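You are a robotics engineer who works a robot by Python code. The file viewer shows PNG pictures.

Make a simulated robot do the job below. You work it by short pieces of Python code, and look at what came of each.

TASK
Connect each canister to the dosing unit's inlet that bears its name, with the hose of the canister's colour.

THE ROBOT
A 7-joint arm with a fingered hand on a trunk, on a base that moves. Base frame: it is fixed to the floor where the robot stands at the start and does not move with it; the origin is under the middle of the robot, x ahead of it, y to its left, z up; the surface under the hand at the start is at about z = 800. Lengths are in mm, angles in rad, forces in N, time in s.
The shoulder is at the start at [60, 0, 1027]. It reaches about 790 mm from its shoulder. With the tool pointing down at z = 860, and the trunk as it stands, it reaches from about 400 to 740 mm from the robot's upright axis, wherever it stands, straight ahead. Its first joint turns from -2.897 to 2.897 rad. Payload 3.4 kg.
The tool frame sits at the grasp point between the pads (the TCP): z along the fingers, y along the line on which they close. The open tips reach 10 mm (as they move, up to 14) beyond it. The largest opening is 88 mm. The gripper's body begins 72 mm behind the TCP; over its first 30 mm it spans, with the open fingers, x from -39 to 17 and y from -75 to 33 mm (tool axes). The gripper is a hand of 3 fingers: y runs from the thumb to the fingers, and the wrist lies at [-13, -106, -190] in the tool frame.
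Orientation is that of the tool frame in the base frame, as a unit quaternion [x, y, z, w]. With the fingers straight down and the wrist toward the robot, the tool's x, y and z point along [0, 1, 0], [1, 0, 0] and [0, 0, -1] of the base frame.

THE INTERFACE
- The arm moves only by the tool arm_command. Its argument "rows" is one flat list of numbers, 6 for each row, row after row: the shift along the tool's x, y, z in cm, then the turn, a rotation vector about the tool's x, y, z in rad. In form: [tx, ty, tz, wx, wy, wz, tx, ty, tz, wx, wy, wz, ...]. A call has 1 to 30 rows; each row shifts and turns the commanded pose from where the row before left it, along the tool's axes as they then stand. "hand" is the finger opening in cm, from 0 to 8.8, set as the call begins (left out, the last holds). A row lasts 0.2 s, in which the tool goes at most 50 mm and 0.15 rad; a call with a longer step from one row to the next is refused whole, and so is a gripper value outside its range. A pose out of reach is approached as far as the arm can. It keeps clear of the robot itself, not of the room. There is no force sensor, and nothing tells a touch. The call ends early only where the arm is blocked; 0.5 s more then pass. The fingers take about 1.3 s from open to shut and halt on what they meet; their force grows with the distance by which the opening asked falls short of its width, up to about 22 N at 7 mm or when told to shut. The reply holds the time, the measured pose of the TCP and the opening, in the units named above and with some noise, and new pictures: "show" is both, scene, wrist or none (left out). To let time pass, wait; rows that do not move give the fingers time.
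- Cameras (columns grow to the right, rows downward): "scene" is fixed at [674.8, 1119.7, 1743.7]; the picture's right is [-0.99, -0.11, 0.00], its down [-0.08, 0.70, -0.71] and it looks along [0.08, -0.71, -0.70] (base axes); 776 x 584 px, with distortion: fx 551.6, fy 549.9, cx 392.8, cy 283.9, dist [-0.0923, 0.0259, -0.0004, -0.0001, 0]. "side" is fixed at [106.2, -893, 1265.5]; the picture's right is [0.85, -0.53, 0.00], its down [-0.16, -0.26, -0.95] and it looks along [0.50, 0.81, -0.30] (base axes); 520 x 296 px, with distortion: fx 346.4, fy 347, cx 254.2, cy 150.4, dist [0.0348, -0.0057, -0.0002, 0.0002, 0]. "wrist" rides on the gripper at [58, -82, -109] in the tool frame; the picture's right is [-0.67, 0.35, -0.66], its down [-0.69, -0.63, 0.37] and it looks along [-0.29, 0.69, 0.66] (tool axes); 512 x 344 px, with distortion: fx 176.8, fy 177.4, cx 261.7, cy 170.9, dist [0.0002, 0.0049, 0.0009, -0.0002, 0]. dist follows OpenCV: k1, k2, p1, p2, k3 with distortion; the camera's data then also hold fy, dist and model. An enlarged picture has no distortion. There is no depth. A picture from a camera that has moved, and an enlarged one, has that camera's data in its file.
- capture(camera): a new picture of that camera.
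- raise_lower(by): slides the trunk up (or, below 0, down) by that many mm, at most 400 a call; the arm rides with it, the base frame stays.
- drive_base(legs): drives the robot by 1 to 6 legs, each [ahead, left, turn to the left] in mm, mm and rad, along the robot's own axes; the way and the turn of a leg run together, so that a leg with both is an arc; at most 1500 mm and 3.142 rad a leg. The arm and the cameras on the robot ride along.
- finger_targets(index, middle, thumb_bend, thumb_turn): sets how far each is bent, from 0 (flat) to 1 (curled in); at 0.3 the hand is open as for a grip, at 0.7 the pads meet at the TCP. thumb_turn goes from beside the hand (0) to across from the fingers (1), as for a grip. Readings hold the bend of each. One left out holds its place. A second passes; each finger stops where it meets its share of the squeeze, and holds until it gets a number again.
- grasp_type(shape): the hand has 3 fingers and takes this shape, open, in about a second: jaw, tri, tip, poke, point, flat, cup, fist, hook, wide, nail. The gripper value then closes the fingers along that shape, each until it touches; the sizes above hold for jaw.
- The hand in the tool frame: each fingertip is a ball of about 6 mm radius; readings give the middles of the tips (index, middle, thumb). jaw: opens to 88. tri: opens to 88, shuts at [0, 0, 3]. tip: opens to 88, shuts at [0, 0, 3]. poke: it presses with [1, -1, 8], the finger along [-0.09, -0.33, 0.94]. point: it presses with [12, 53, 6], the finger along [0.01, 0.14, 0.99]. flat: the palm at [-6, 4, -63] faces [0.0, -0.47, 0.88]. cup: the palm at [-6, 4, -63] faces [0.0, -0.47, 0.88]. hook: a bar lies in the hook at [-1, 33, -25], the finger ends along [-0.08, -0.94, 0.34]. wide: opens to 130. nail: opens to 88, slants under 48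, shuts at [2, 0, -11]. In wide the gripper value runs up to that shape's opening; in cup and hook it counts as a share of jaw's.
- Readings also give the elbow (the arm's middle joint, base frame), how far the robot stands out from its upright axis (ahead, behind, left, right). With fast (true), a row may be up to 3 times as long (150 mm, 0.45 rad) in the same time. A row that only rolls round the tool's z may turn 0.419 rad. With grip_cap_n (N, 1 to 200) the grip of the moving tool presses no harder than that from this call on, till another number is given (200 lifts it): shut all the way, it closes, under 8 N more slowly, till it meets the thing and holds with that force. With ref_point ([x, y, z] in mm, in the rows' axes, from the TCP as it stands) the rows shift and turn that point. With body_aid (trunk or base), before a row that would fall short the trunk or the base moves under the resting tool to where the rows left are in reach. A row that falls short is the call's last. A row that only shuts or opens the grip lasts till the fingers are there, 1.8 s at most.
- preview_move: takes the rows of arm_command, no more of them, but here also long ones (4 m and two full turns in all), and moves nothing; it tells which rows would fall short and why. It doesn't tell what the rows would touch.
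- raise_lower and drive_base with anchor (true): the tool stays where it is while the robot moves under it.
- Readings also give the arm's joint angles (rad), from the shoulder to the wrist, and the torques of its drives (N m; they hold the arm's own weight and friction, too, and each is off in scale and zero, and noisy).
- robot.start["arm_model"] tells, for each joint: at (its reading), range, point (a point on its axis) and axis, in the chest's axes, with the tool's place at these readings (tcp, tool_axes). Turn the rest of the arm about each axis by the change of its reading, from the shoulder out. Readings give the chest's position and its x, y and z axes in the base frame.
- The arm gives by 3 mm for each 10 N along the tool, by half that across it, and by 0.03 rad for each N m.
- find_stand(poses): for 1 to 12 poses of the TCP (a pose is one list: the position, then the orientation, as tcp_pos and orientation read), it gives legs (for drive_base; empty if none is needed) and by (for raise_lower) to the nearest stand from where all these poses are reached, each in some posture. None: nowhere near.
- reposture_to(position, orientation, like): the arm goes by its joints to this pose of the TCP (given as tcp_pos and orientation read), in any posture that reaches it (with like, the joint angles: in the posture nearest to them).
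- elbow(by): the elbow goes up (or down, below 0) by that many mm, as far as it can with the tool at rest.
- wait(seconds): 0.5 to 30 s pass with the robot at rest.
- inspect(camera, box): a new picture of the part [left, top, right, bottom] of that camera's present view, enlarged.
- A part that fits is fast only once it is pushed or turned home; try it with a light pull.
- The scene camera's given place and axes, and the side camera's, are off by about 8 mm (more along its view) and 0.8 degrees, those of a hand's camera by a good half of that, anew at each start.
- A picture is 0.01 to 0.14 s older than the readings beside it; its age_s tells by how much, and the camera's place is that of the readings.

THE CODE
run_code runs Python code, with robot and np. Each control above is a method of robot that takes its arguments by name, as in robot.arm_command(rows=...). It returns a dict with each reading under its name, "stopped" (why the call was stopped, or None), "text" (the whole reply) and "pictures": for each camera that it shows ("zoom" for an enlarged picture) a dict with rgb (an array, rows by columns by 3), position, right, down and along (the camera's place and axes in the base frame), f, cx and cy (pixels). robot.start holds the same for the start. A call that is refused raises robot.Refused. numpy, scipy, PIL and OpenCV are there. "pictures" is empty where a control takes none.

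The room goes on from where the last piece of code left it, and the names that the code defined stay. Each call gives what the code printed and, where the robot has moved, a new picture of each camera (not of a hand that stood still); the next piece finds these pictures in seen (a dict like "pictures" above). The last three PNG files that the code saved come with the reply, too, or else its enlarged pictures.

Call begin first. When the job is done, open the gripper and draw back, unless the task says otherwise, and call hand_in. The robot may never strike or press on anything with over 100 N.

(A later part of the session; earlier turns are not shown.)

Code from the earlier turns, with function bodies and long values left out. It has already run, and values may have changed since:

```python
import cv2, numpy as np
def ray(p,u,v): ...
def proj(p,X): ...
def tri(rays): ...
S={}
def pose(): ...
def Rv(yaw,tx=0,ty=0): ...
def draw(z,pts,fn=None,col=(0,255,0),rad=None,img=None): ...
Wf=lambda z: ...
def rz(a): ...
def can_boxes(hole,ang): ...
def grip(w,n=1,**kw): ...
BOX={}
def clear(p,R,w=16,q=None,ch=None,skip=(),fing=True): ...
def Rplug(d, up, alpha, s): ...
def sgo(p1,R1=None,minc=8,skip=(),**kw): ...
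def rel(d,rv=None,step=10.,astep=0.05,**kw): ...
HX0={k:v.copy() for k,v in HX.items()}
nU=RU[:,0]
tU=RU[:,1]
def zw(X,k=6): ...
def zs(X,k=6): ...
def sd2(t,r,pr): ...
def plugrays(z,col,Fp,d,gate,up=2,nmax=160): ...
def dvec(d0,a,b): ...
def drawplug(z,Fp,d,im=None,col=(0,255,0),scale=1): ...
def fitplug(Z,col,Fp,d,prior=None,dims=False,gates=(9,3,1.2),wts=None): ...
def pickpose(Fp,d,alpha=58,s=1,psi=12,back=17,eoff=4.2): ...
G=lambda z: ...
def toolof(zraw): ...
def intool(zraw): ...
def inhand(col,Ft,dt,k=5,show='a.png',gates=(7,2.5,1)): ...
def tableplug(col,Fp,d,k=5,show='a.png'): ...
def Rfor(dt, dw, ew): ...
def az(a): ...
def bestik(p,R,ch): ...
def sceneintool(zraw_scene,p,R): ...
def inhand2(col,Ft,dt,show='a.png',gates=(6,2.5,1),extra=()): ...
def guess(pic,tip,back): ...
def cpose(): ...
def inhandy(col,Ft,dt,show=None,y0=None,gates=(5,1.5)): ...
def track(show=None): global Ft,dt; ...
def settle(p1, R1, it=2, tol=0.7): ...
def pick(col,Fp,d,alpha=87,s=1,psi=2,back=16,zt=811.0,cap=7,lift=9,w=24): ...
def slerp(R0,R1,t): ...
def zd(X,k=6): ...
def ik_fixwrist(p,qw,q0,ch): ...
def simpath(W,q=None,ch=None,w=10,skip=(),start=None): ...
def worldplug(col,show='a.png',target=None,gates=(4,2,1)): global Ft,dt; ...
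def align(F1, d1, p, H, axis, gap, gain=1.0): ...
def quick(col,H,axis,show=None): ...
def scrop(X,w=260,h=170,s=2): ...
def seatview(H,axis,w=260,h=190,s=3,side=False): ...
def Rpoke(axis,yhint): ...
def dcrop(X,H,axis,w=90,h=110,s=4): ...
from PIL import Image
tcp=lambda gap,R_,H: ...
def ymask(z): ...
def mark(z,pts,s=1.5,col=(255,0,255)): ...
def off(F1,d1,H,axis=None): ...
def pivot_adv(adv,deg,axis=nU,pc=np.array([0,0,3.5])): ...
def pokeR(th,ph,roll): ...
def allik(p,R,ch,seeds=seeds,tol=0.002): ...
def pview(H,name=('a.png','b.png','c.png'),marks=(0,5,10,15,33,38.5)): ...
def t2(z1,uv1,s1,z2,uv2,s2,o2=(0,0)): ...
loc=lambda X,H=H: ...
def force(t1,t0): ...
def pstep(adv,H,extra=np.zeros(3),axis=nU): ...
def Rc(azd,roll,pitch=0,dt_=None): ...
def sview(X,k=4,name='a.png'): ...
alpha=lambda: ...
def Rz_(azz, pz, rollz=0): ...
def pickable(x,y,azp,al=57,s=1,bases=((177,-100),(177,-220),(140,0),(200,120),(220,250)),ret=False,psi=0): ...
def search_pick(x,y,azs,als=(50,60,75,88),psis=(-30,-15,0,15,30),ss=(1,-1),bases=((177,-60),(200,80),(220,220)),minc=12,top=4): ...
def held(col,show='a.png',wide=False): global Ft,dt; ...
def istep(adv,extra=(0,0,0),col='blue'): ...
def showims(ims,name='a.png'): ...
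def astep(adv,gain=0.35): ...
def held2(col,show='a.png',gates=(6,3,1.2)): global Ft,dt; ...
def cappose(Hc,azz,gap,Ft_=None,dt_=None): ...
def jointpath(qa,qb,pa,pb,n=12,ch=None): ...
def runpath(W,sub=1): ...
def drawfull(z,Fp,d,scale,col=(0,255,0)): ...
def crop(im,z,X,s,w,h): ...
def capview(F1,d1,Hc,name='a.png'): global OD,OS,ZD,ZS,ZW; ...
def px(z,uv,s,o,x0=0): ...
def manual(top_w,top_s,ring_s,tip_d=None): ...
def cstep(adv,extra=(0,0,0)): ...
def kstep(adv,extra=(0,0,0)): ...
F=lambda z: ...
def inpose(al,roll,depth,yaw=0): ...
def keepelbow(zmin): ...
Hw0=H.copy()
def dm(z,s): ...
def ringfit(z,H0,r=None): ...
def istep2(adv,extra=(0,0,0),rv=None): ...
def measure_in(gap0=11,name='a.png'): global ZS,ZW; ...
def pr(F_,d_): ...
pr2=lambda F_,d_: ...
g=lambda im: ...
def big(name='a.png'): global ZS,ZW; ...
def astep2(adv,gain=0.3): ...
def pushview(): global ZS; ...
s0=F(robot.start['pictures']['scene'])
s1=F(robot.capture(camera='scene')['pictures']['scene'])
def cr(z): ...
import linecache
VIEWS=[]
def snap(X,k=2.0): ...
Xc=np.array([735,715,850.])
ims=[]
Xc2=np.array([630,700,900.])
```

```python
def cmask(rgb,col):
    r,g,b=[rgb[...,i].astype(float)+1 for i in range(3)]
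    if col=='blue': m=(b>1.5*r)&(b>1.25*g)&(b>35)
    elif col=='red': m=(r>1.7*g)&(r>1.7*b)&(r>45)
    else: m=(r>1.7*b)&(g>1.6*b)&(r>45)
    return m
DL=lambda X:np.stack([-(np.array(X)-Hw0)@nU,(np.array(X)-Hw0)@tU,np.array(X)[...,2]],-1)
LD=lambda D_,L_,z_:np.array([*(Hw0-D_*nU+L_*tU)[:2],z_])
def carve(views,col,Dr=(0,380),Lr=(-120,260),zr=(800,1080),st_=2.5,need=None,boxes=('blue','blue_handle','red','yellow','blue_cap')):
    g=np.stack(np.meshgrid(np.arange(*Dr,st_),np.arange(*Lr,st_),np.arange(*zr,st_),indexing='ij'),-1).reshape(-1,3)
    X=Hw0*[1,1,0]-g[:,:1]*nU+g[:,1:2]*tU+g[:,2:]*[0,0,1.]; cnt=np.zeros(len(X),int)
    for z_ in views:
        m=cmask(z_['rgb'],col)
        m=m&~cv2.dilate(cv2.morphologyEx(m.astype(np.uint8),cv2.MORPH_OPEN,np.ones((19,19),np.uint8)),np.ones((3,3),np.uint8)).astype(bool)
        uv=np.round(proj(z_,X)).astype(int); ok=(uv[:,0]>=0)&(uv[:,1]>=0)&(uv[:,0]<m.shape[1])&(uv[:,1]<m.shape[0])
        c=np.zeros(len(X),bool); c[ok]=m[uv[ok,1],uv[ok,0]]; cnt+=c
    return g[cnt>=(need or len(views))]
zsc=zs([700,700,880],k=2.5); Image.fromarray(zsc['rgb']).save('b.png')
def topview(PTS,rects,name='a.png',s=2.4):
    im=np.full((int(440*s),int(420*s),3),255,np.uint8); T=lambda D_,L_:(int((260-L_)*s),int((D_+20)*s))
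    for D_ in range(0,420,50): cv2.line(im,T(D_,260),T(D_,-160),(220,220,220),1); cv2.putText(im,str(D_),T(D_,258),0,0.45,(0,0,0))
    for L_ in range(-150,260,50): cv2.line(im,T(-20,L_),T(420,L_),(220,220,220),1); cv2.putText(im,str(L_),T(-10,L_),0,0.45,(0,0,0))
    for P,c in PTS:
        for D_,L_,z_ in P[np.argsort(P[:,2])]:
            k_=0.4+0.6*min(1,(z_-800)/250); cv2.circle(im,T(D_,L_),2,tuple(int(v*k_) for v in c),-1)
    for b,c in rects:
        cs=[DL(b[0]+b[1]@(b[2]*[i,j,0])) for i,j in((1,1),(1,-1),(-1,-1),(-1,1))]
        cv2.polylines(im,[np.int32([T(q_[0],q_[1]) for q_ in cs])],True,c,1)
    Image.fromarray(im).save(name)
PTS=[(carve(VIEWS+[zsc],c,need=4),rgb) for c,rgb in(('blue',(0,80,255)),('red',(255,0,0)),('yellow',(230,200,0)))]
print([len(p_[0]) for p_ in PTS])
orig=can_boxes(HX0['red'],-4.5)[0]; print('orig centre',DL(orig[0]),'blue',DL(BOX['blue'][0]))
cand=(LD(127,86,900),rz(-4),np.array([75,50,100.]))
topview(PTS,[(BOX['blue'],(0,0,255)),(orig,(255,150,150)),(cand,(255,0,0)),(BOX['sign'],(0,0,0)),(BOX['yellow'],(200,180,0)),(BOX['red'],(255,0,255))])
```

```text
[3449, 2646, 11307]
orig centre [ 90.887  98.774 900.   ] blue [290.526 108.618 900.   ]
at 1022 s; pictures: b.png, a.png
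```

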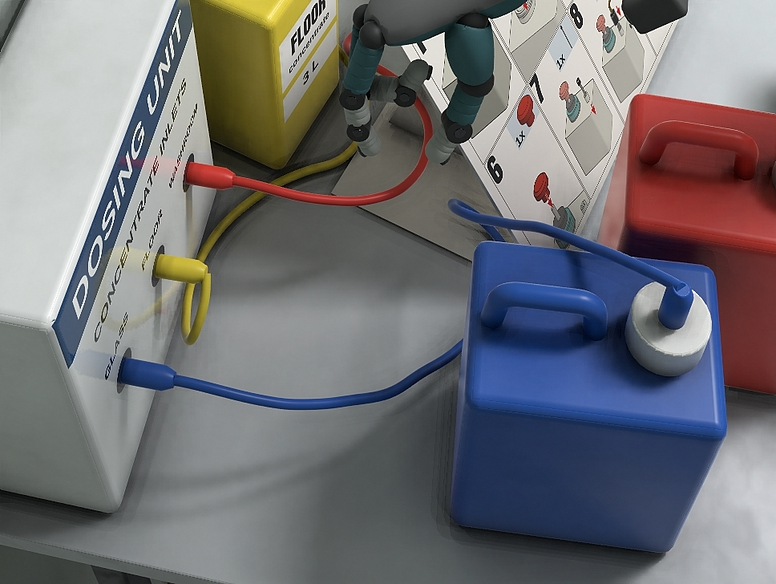

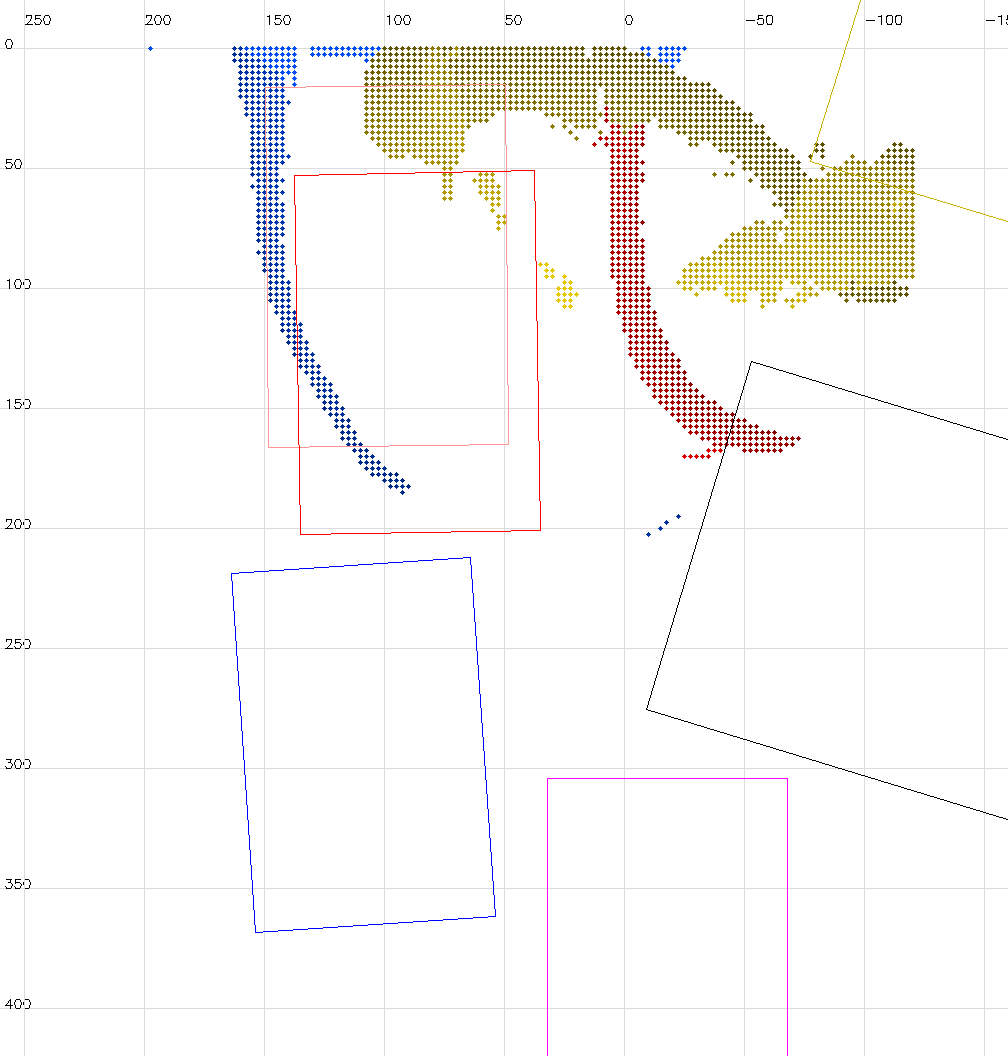

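```python
p,R=pose(); sgo(np.array([700,560,1230.]),Rz_(85,-62,-12),minc=30,step=20)
ZS=zs([610,690,970],k=5); ZD=zd([610,690,970],k=6); ZW=zw([610,690,970],k=2.2)
Image.fromarray(ZS['rgb']).save('a.png'); Image.fromarray(cv2.resize(ZD['rgb'],None,fx=2,fy=2,interpolation=cv2.INTER_CUBIC)).save('b.png')
```

```text
path clearance (122, 'blue_handle', 'f2', np.float64(0.08)) ik 0.0 [-0.23  0.02 -0.3   1.63  0.73  0.93 -0.39]
at 1025 s; pictures: scene, wrist, side, a.png, b.png
```

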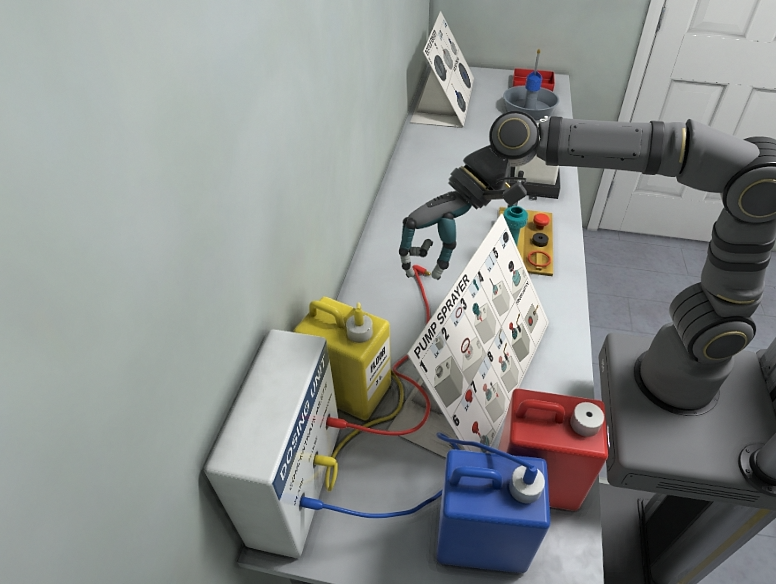

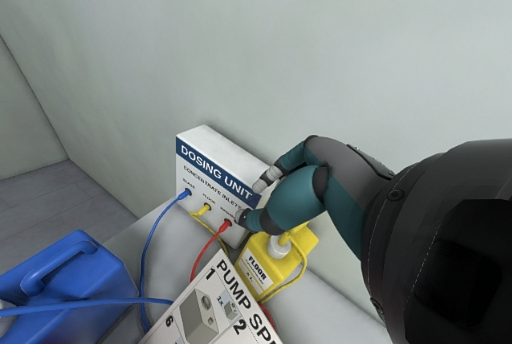

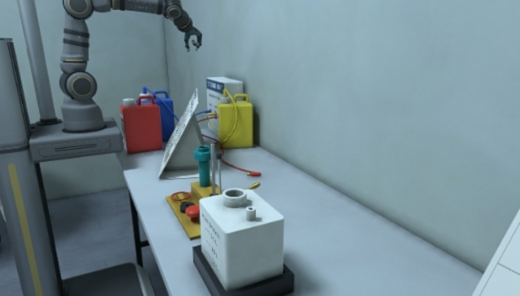

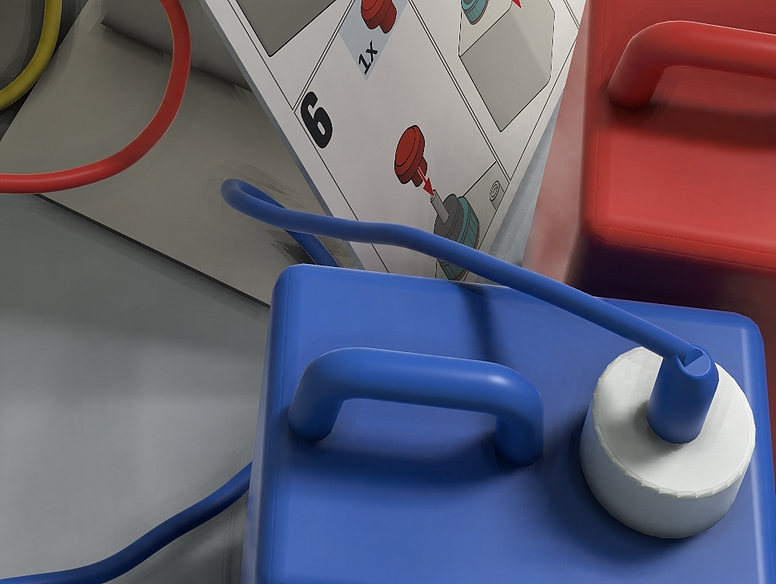

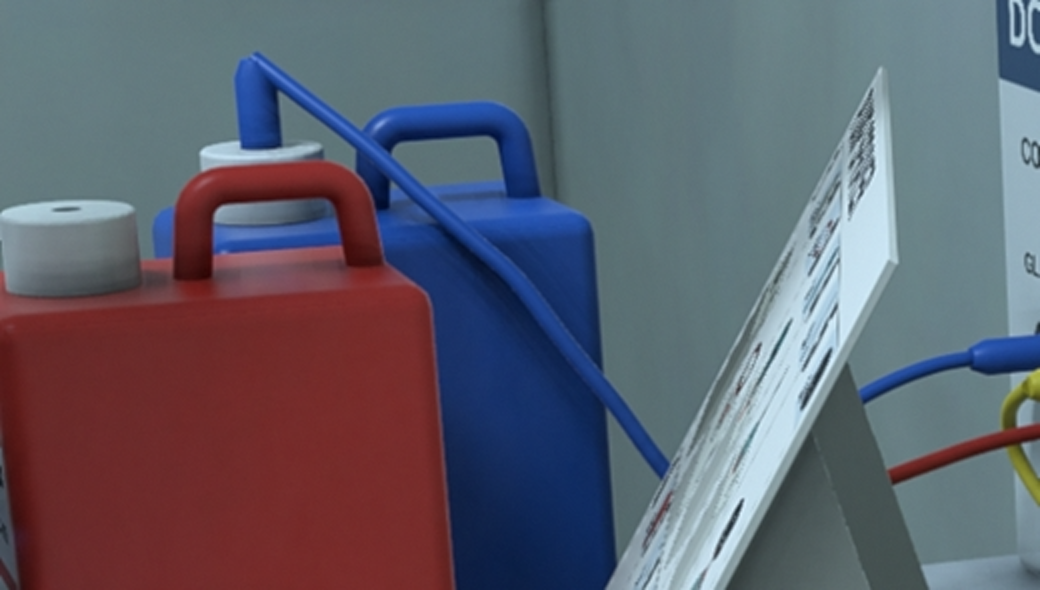

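```python
cs=np.array([(690,357),(640,330),(580,303),(520,278),(460,256),(400,235),(350,230),(300,222),(260,209),(235,195)],float)
cd=(np.array([(256,59),(300,95),(350,134),(400,175),(450,222),(505,267),(555,328),(610,397),(662,468)],float)+.5)/2-.5
def dens(c,n=200):
    s_=np.r_[0,np.cumsum(np.linalg.norm(np.diff(c,axis=0),axis=1))]; t=np.linspace(0,s_[-1],n); return np.stack([np.interp(t,s_,c[:,i]) for i in range(c.shape[1])],1)
RS_=[ray(ZS,*u) for u in dens(cs)]
HB=[]
for u in dens(cd,14):
    rd=ray(ZD,*u); best=min((tri([r_,rd]) for r_ in RS_),key=lambda t:t[1][0]); HB.append(best[0]); 
HB=np.array(HB); sl=np.r_[0,np.cumsum(np.linalg.norm(np.diff(HB,axis=0),axis=1))]
for s_,X in zip(sl,HB): print(round(s_),np.round(X),np.round(DL(X)))
Image.fromarray(cv2.resize(draw(ZW,list(HB)),None,fx=2,fy=2)).save('a.png')
```

```text
0 [ 534.  752. 1059.] [ 330.  105. 1059.]
18 [ 543.  741. 1049.] [ 320.   95. 1049.]
35 [ 553.  731. 1039.] [ 309.   85. 1039.]
52 [ 563.  721. 1029.] [ 299.   76. 1029.]
69 [ 572.  711. 1019.] [ 288.   67. 1019.]
86 [ 581.  701. 1008.] [ 278.   58. 1008.]
103 [590. 692. 997.] [269.  50. 997.]
120 [600. 683. 987.] [258.  42. 987.]
137 [608. 674. 975.] [249.  34. 975.]
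154 [615. 666. 962.] [241.  27. 962.]
171 [623. 658. 949.] [233.  19. 949.]
188 [630. 650. 936.] [225.  12. 936.]
205 [637. 642. 922.] [218.   4. 922.]
222 [643. 632. 909.] [211.  -5. 909.]
at 1025 s; pictures: a.png
```

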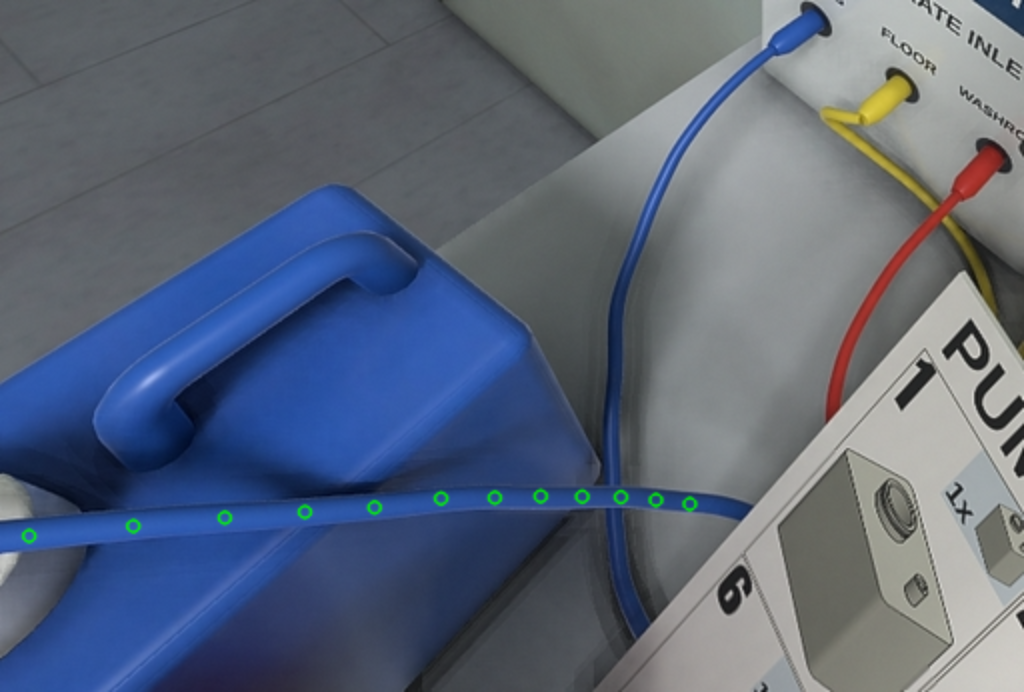

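```python
def hp(s_): 
    f=lambda s:np.array([np.interp(s,sl,HB[:,i]) for i in range(3)]); d_=f(s_+12)-f(s_-12); return f(s_),d_/np.linalg.norm(d_)
out=[]
for s_ in (110,130,150,170):
    X,d_=hp(s_)
    for sg in (1,-1):
        for al in (50,70,90,110):
            for psi in (-20,-10,0,10,20):
                y_=Rplug(d_,[0,0,1],al,sg)[:,1]; u0=np.cross(d_,np.cross([0,0,1.],d_)); u0/=np.linalg.norm(u0)
                R_=Rplug(d_,u0*np.cos(np.radians(psi))-y_*np.sin(np.radians(psi)),al,sg); p_=X-R_@np.array([0,0,3.])
                c=clear(p_,R_,w=18)[0]; out.append((c[0],s_,sg,al,psi,c,np.round(R_[:,2],2),np.round(R_[:,1],2)))
out.sort(key=lambda o:-o[0])
for o in out[:14]: print(o)
```

```text
(27, 170, 1, 70, -10, (27, 'sign', 'h8'), array([-0.21,  0.47, -0.85]), array([-0.82, -0.56, -0.11]))
(26, 170, 1, 70, 0, (26, 'blue', 'f5'), array([-0.34,  0.37, -0.86]), array([-0.74, -0.67,  0.  ]))
(22, 170, 1, 50, -10, (22, 'blue', 'h6'), array([-0.01,  0.21, -0.98]), array([-0.82, -0.56, -0.11]))
(22, 170, 1, 70, 10, (22, 'blue', 'f8'), array([-0.45,  0.26, -0.85]), array([-0.64, -0.76,  0.11]))
(20, 170, -1, 70, 10, (20, 'sign', 'h1'), array([-0.21,  0.47, -0.85]), array([0.82, 0.56, 0.11]))
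(18, 150, 1, 70, -10, (18, 'blue', 'f2'), array([-0.23,  0.47, -0.85]), array([-0.8 , -0.59, -0.11]))
(17, 150, 1, 90, 0, (17, 'blue', 'f2'), array([-0.54,  0.55, -0.64]), array([-0.72, -0.7 ,  0.  ]))
(17, 150, -1, 70, 20, (17, 'blue', 'f0'), array([-0.09,  0.56, -0.83]), array([0.86, 0.47, 0.22]))
(17, 170, -1, 70, 0, (17, 'sign', 'h1'), array([-0.34,  0.37, -0.86]), array([ 0.74,  0.67, -0.  ]))
(16, 150, 1, 70, 0, (16, 'blue', 'f5'), array([-0.35,  0.36, -0.86]), array([-0.72, -0.7 ,  0.  ]))
(15, 150, 1, 50, -10, (15, 'blue', 'f8'), array([-0.02,  0.22, -0.98]), array([-0.8 , -0.59, -0.11]))
(15, 170, 1, 70, 20, (15, 'blue', 'f8'), array([-0.55,  0.13, -0.83]), array([-0.52, -0.83,  0.22]))
(14, 150, 1, 90, 10, (14, 'unit', 'h5'), array([-0.65,  0.42, -0.63]), array([-0.61, -0.78,  0.11]))
(14, 150, -1, 70, 10, (14, 'blue', 'f3'), array([-0.23,  0.47, -0.85]), array([0.8 , 0.59, 0.11]))
at 1025 s; pictures: none, as the robot has not moved
```

```python
X,d_=hp(165); sg,al,psi=-1,64,10
y_=Rplug(d_,[0,0,1],al,sg)[:,1]; u0=np.cross(d_,np.cross([0,0,1.],d_)); u0/=np.linalg.norm(u0)
Rh=Rplug(d_,u0*np.cos(np.radians(psi))-y_*np.sin(np.radians(psi)),al,sg); ph=X-Rh@np.array([0,0,3.]); print(X,d_,Rh)
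Cb=np.array([532.5,753.3,1060.]); print(np.linalg.norm(X-Cb))
def sph(a,e,r=160): return Cb+r*(az(a)*np.cos(np.radians(e))+[0,0,np.sin(np.radians(e))])
print(np.degrees(np.arctan2((X-Cb)[1],(X-Cb)[0])),np.degrees(np.arcsin((X-Cb)[2]/np.linalg.norm(X-Cb))))
SW=[(sph(-40,-20),Rv(42)),(sph(-33,0),Rv(50)),(sph(-28,20),Rv(58)),(sph(-22,38),Rv(65)),(sph(-5,50),Rv(80)),(sph(20,50),Rv(100)),(sph(42,40),Rv(118)),(sph(55,20),Rv(130)),(sph(60,0),Rv(135)),(sph(60,-18),Rv(135))]
simpath([(ph+[-10,-10,200],Rh),(ph-Rh[:,2]*50,Rh),(ph,Rh)]+SW,w=18)
```

```text
[620.171 661.192 953.162] [ 0.43  -0.471 -0.771] [[-0.554  0.817 -0.156]
 [ 0.72   0.565  0.403]
 [ 0.417  0.111 -0.902]]
166.08534501288372
-46.413894808772824 -40.036222623200096
[ 611.  650. 1156.] [-0.32 -0.08 -0.22  1.97  0.9   0.97 -0.89] elbow [ 255.  499. 1374.] (121, 'red_handle', 'f2') 0.0
[ 628.  640. 1001.] [-0.27  0.25 -0.22  2.13  1.33  0.82 -1.51] elbow [ 339.  514. 1356.] (39, 'sign', 'h0') 0.001
[621. 660. 956.] [-0.28  0.36 -0.17  2.17  1.52  0.76 -1.7 ] elbow [ 364.  522. 1344.] (21, 'blue', 'f3') 0.0
[ 648.  657. 1005.] [-0.53  0.18 -0.24  2.07  0.86  0.46 -1.22] elbow [ 317.  530. 1362.] (18, 'blue', 'f3') 0.0
[ 667.  666. 1060.] [-0.53  0.19 -0.27  1.86  0.72  0.7  -1.16] elbow [ 320.  531. 1361.] (25, 'blue', 'f0') 0.0
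[ 665.  683. 1115.] [-0.54  0.18 -0.26  1.69  0.65  0.9  -1.13] elbow [ 318.  531. 1362.] (62, 'blue', 'f0') 0.0
[ 649.  706. 1159.] [-0.57  0.17 -0.24  1.57  0.61  1.05 -1.1 ] elbow [ 313.  531. 1363.] (87, 'blue_handle', 'f0') 0.0
[ 635.  744. 1183.] [-0.58  0.25 -0.19  1.38  0.65  1.25 -1.21] elbow [ 331.  544. 1356.] (115, 'blue_handle', 'f0') 0.0
[ 629.  788. 1183.] [-0.57  0.46 -0.11  1.08  0.68  1.47 -1.39] elbow [ 374.  569. 1330.] (136, 'blue_handle', 'f0') 0.0
[ 624.  835. 1163.] [-0.61  0.74 -0.04  0.7   0.68  1.67 -1.49] elbow [ 417.  603. 1281.] (131, 'blue_handle', 'f2') 0.001
[ 619.  876. 1115.] [-0.67  1.1   0.    0.24  0.66  1.82 -1.52] elbow [ 448.  640. 1200.] (94, 'red_cap', 'upper') 0.008
[ 612.  892. 1060.] [-0.7   1.14  0.01  0.35  0.64  1.74 -1.65] elbow [ 446.  649. 1190.] (83, 'red_cap', 'upper') 0.006
[ 609.  885. 1011.] [-0.7   1.01  0.01  0.74  0.63  1.53 -1.82] elbow [ 437.  640. 1222.] (65, 'blue', 'f5') 0.001
at 1025 s; pictures: none, as the robot has not moved
```

```python
Rs=lambda a,al=75:Rplug(az(a),[0,0,1],al,-1)
SW=[(sph(-42,-20,162),Rs(-46,95)),(sph(-36,0,160),Rs(-40,85)),(sph(-30,20,158),Rs(-33,75)),(sph(-22,38,156),Rs(-25,70)),(sph(-5,48,155),Rs(-10,68)),(sph(20,48,155),Rs(10,65)),(sph(42,38,155),Rs(28,62)),(sph(55,20,155),Rs(40,62)),(sph(60,0,155),Rs(45,65)),(sph(60,-18,155),Rs(45,70))]
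simpath([(ph+[-10,-10,200],Rh),(ph-Rh[:,2]*50,Rh),(ph,Rh)]+SW,w=18)
grip(20,grip_cap_n=10)
sgo(ph+[-5,-10,190],Rh,minc=30,step=20); sgo(ph-Rh[:,2]*50,Rh,minc=20,step=12); print(S['joint angles'])
ZW=zw(X,k=2.5); ZS=zs(X+[0,0,20],k=4)
Image.fromarray(np.hstack([cv2.resize(draw(ZW,list(HB)),(869,584)),draw(ZS,list(HB))])).save('a.png')
```

```text
[ 611.  650. 1156.] [-0.32 -0.08 -0.22  1.97  0.9   0.97 -0.89] elbow [ 255.  499. 1374.] (121, 'red_handle', 'f2') 0.0
[ 628.  640. 1001.] [-0.27  0.25 -0.22  2.13  1.33  0.82 -1.51] elbow [ 339.  514. 1356.] (39, 'sign', 'h0') 0.001
[621. 660. 956.] [-0.28  0.36 -0.17  2.17  1.52  0.76 -1.7 ] elbow [ 364.  522. 1344.] (21, 'blue', 'f3') 0.0
[ 646.  651. 1005.] [-0.46  0.22 -0.24  2.03  0.94  0.59 -1.31] elbow [ 327.  528. 1359.] (21, 'blue', 'f3') 0.001
[ 662.  659. 1060.] [-0.55  0.13 -0.26  1.93  0.66  0.6  -1.15] elbow [ 306.  526. 1366.] (29, 'blue', 'f3') 0.0
[ 661.  679. 1114.] [-0.63  0.03 -0.24  1.87  0.41  0.61 -1.03] elbow [ 282.  519. 1371.] (62, 'blue', 'f0') 0.0
[ 646.  707. 1156.] [-0.68 -0.03 -0.19  1.82  0.32  0.68 -1.04] elbow [ 267.  513. 1373.] (86, 'blue_handle', 'f0') 0.0
[ 636.  744. 1175.] [-0.7   0.01 -0.18  1.72  0.47  0.8  -1.32] elbow [ 275.  520. 1372.] (111, 'blue_handle', 'f0') 0.0
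[ 630.  789. 1175.] [-0.69  0.13 -0.15  1.6   0.67  0.94 -1.71] elbow [ 299.  537. 1366.] (127, 'blue_handle', 'f0') 0.0
[ 623.  835. 1155.] [-0.67  0.27 -0.09  1.49  0.79  1.05 -2.02] elbow [ 330.  558. 1354.] (125, 'blue_handle', 'f2') 0.0
[ 616.  873. 1113.] [-0.67  0.44 -0.03  1.39  0.83  1.1  -2.2 ] elbow [ 361.  580. 1333.] (112, 'bplug', 'h7') 0.0
[ 610.  888. 1060.] [-0.68  0.57 -0.01  1.35  0.83  1.11 -2.27] elbow [ 383.  597. 1313.] (74, 'bplug', 'h7') 0.0
[ 606.  881. 1012.] [-0.68  0.66 -0.01  1.36  0.82  1.1  -2.27] elbow [ 396.  607. 1297.] (41, 'blue_handle', 'h7') 0.0
path clearance (115, 'red_handle', 'f2', np.float64(1.0)) ik 0.0006 [-0.31 -0.05 -0.22  1.97  0.92  0.96 -0.93]
path clearance (39, 'sign', 'h0', np.float64(1.0)) ik 0.001 [-0.26  0.25 -0.21  2.13  1.32  0.82 -1.51]
[-0.305, 0.262, -0.267, 2.126, 1.332, 0.838, -1.515]
at 1031 s; pictures: scene, wrist, side, a.png
```

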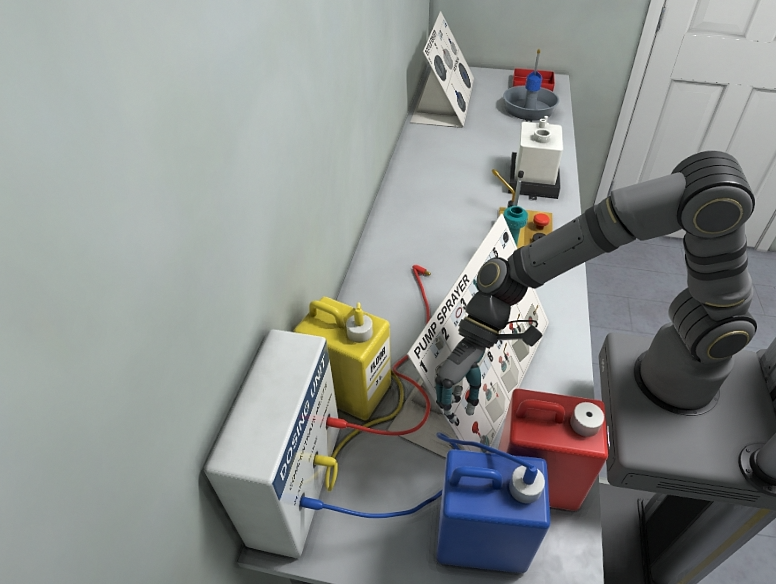

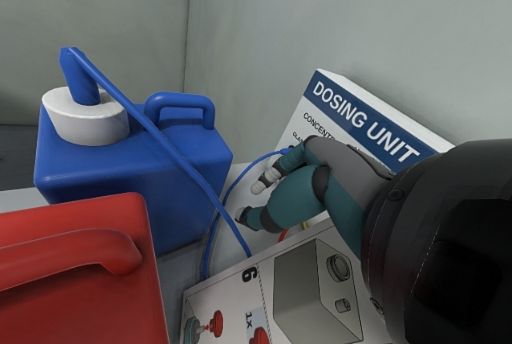

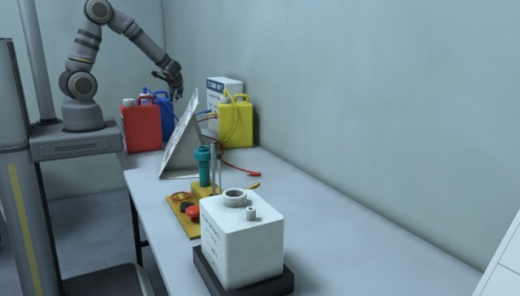

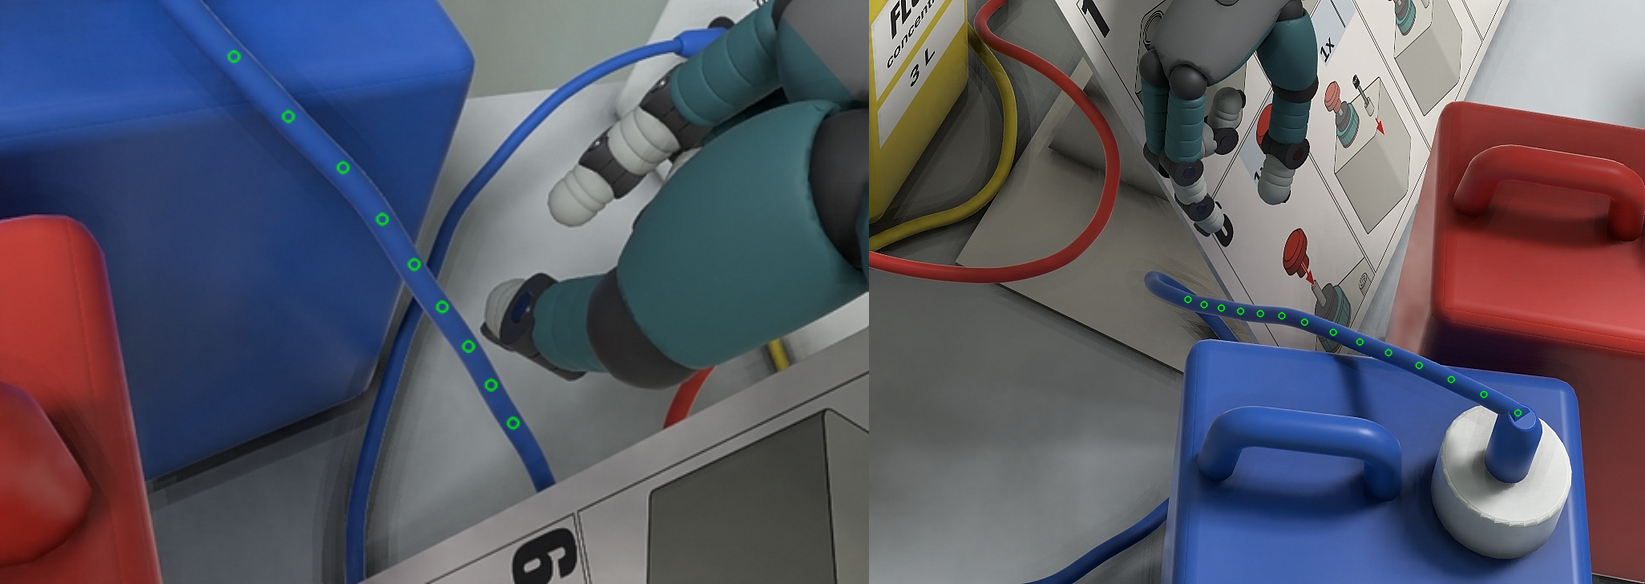

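```python
sgo(ph-Rh[:,2]*12,Rh,minc=14,step=8); settle(ph-Rh[:,2]*10,Rh)
pc,_=cpose(); rel(ph+Rh[:,2]*3.5-pc,step=4); print(cpose()[0]-ph)
a=np.hstack([zw(X,k=4)['rgb'],zs(X,k=6)['rgb'][120:466,130:640]][:2]) if False else None
def two(X,kw=3.5,ks=5):
    a=zw(X,k=kw)['rgb']; b=zs(X,k=ks)['rgb']; return np.hstack([a,b[120:120+a.shape[0],130:640]])
i1=two(X)
grip(0,n=4,grip_cap_n=8); print(S['width'],S['fingertips']); i2=two(X)
Image.fromarray(cv2.resize(np.vstack([i1,i2]),None,fx=1.4,fy=1.4,interpolation=cv2.INTER_CUBIC)).save('a.png')
```

```text
path clearance (25, 'blue', 'f3', np.float64(1.0)) ik 0.0001 [-0.32  0.34 -0.22  2.16  1.48  0.78 -1.66]
[-0.446 -0.09  -3.64 ]
0.0 [[8.6, 3.2, 3.5], [-6.2, -2.9, -46.5], [3.3, -9.4, 2.2]]
at 1037 s; pictures: scene, wrist, side, a.png
```

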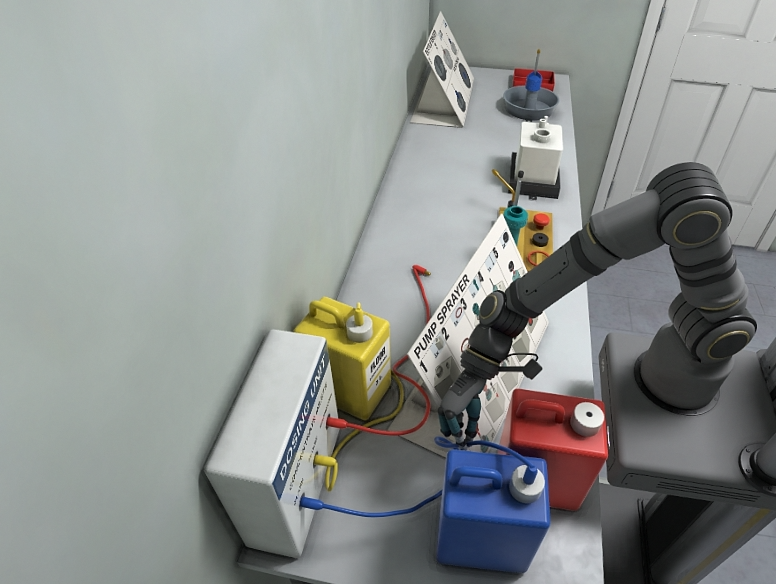

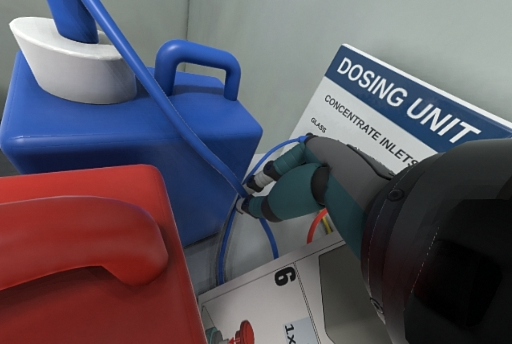

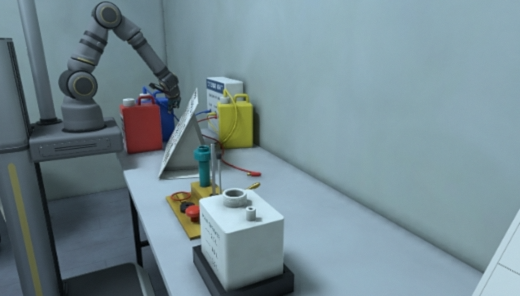

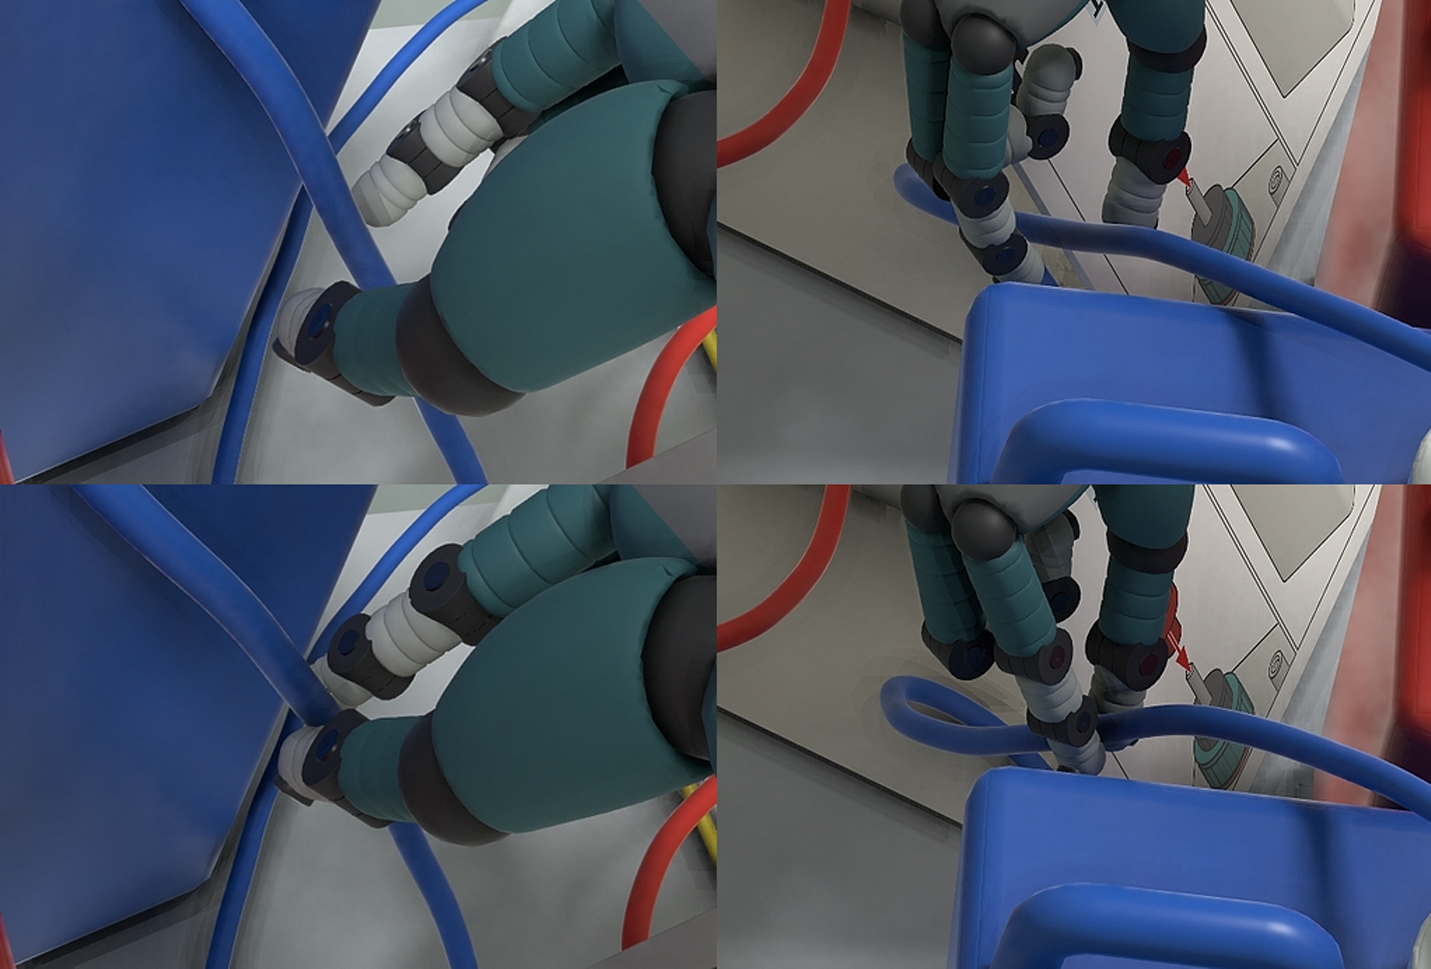

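```python
ims=[]
for w in SW[:4]:
    sgo(*w,minc=12,step=7,astep=0.06); print(S['fingertips'][0],S['fingertips'][2]); ims.append(zs([660,700,950],k=2.6)['rgb'])
Image.fromarray(np.vstack([np.hstack(ims[:2]),np.hstack(ims[2:])])).save('a.png')
```

```text
path clearance (21, 'red_handle', 'h7', np.float64(0.08)) ik 0.0 [-0.5   0.23 -0.28  2.03  0.96  0.6  -1.32]
[8.6, 3.2, 3.5] [3.0, -7.4, 3.0]
path clearance (34, 'blue', 'f3', np.float64(0.08)) ik 0.0003 [-0.58  0.14 -0.29  1.93  0.67  0.61 -1.16]
[8.6, 3.2, 3.5] [3.0, -7.4, 3.0]
path clearance (64, 'blue', 'f0', np.float64(0.08)) ik 0.0004 [-0.65  0.04 -0.26  1.87  0.42  0.61 -1.04]
[8.6, 3.2, 3.5] [3.0, -7.4, 3.0]
path clearance (89, 'blue_handle', 'f0', np.float64(0.08)) ik 0.0001 [-0.69 -0.02 -0.21  1.81  0.33  0.68 -1.05]
[8.6, 3.2, 3.5] [3.0, -7.4, 3.0]
at 1046 s; pictures: scene, wrist, side, a.png
```

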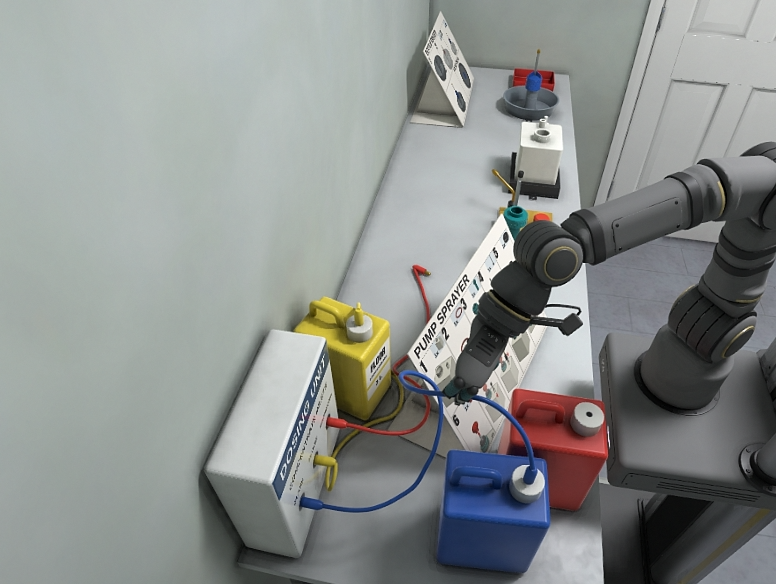

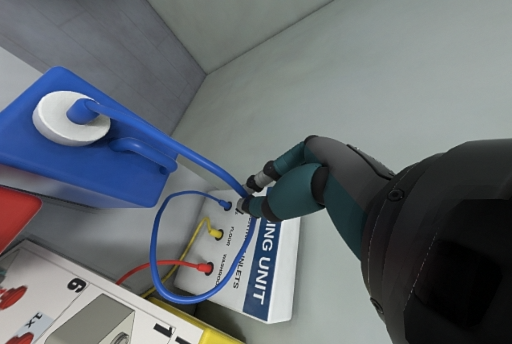

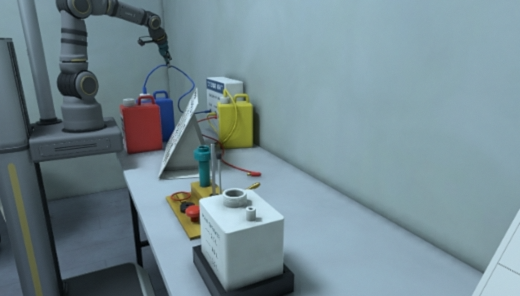

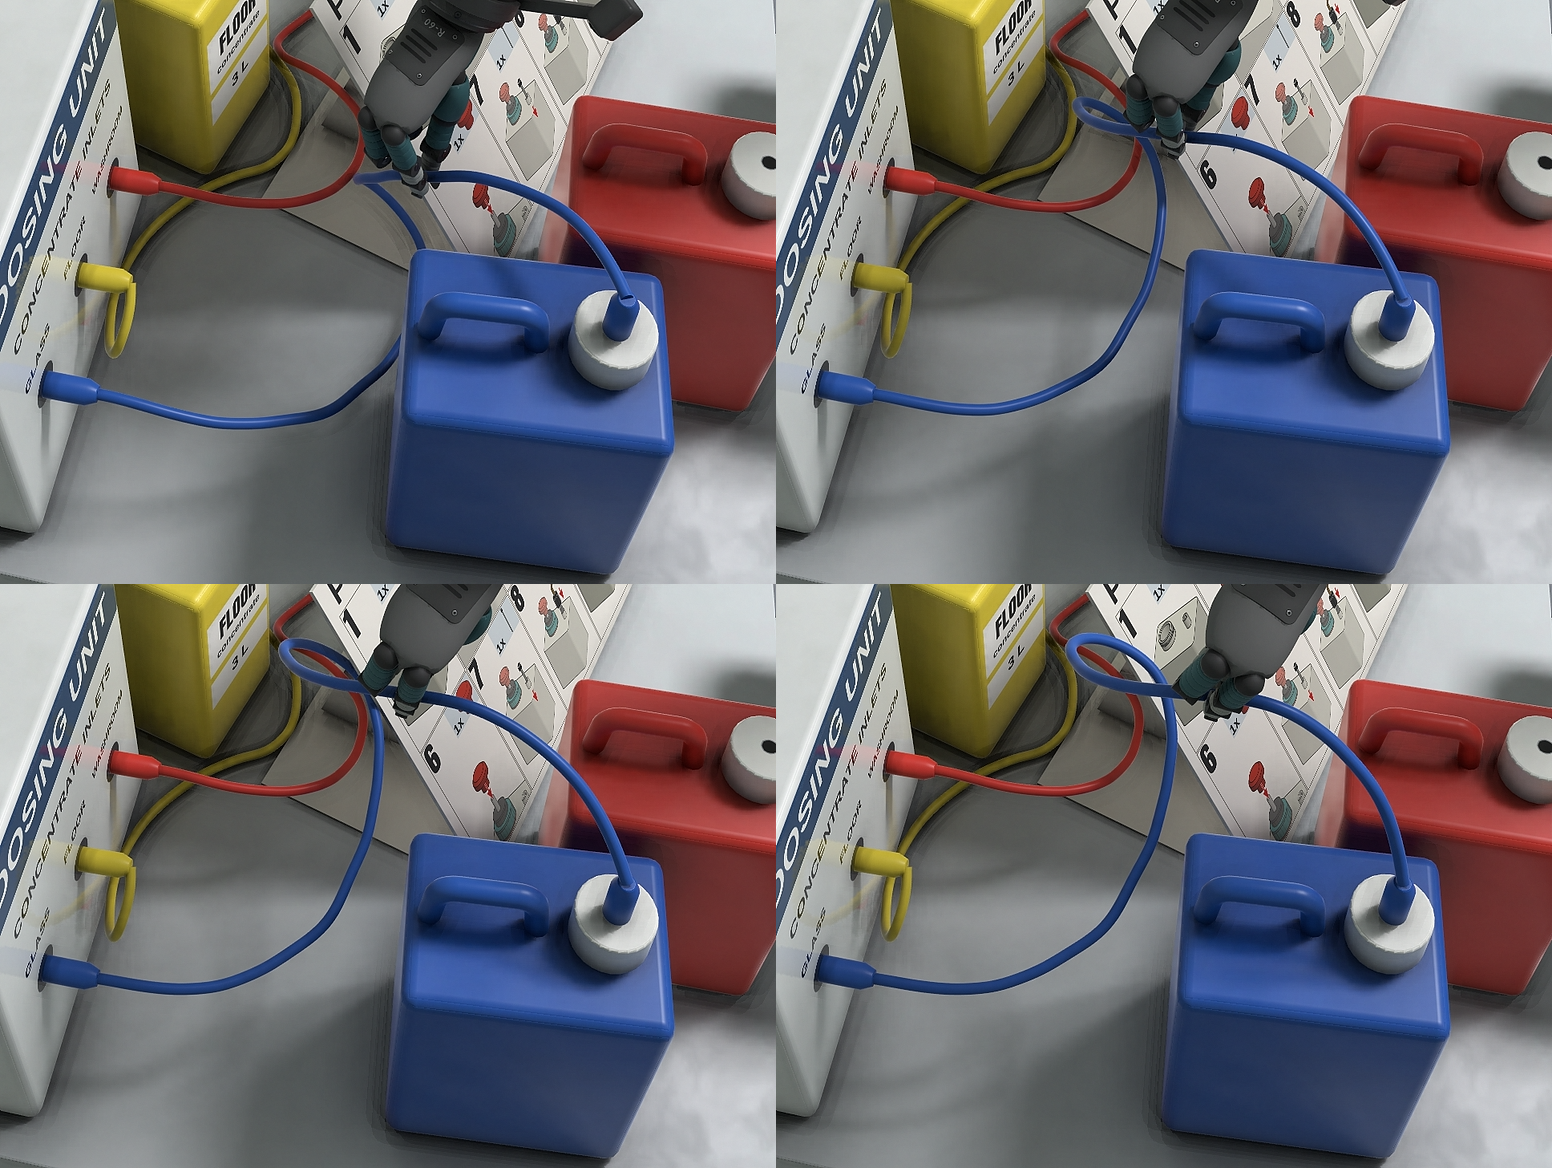

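```python
ims=[]
for w in SW[4:8]:
    sgo(*w,minc=12,step=9,astep=0.07); print(S['fingertips'][0],S['fingertips'][2]); ims.append(zs([680,760,960],k=2.0)['rgb'])
Image.fromarray(np.vstack([np.hstack(ims[:2]),np.hstack(ims[2:])])).save('a.png')
```

```text
path clearance (114, 'blue_handle', 'f0', np.float64(0.08)) ik 0.0003 [-0.7   0.02 -0.18  1.72  0.48  0.8  -1.33]
[8.6, 3.2, 3.5] [3.0, -7.4, 3.0]
path clearance (124, 'blue_handle', 'f0', np.float64(0.08)) ik 0.0004 [-0.68  0.13 -0.15  1.59  0.68  0.94 -1.72]
[8.6, 3.2, 3.5] [3.0, -7.4, 3.0]
path clearance (127, 'blue_handle', 'f2', np.float64(0.5)) ik 0.0003 [-0.66  0.28 -0.08  1.48  0.79  1.05 -2.02]
[8.6, 3.2, 3.5] [3.0, -7.4, 3.0]
path clearance (112, 'bplug', 'h7', np.float64(1.0)) ik 0.0002 [-0.65  0.44 -0.01  1.39  0.83  1.1  -2.2 ]
[8.6, 3.2, 3.5] [2.7, -8.1, 3.3]
at 1053 s; pictures: scene, wrist, side, a.png
```

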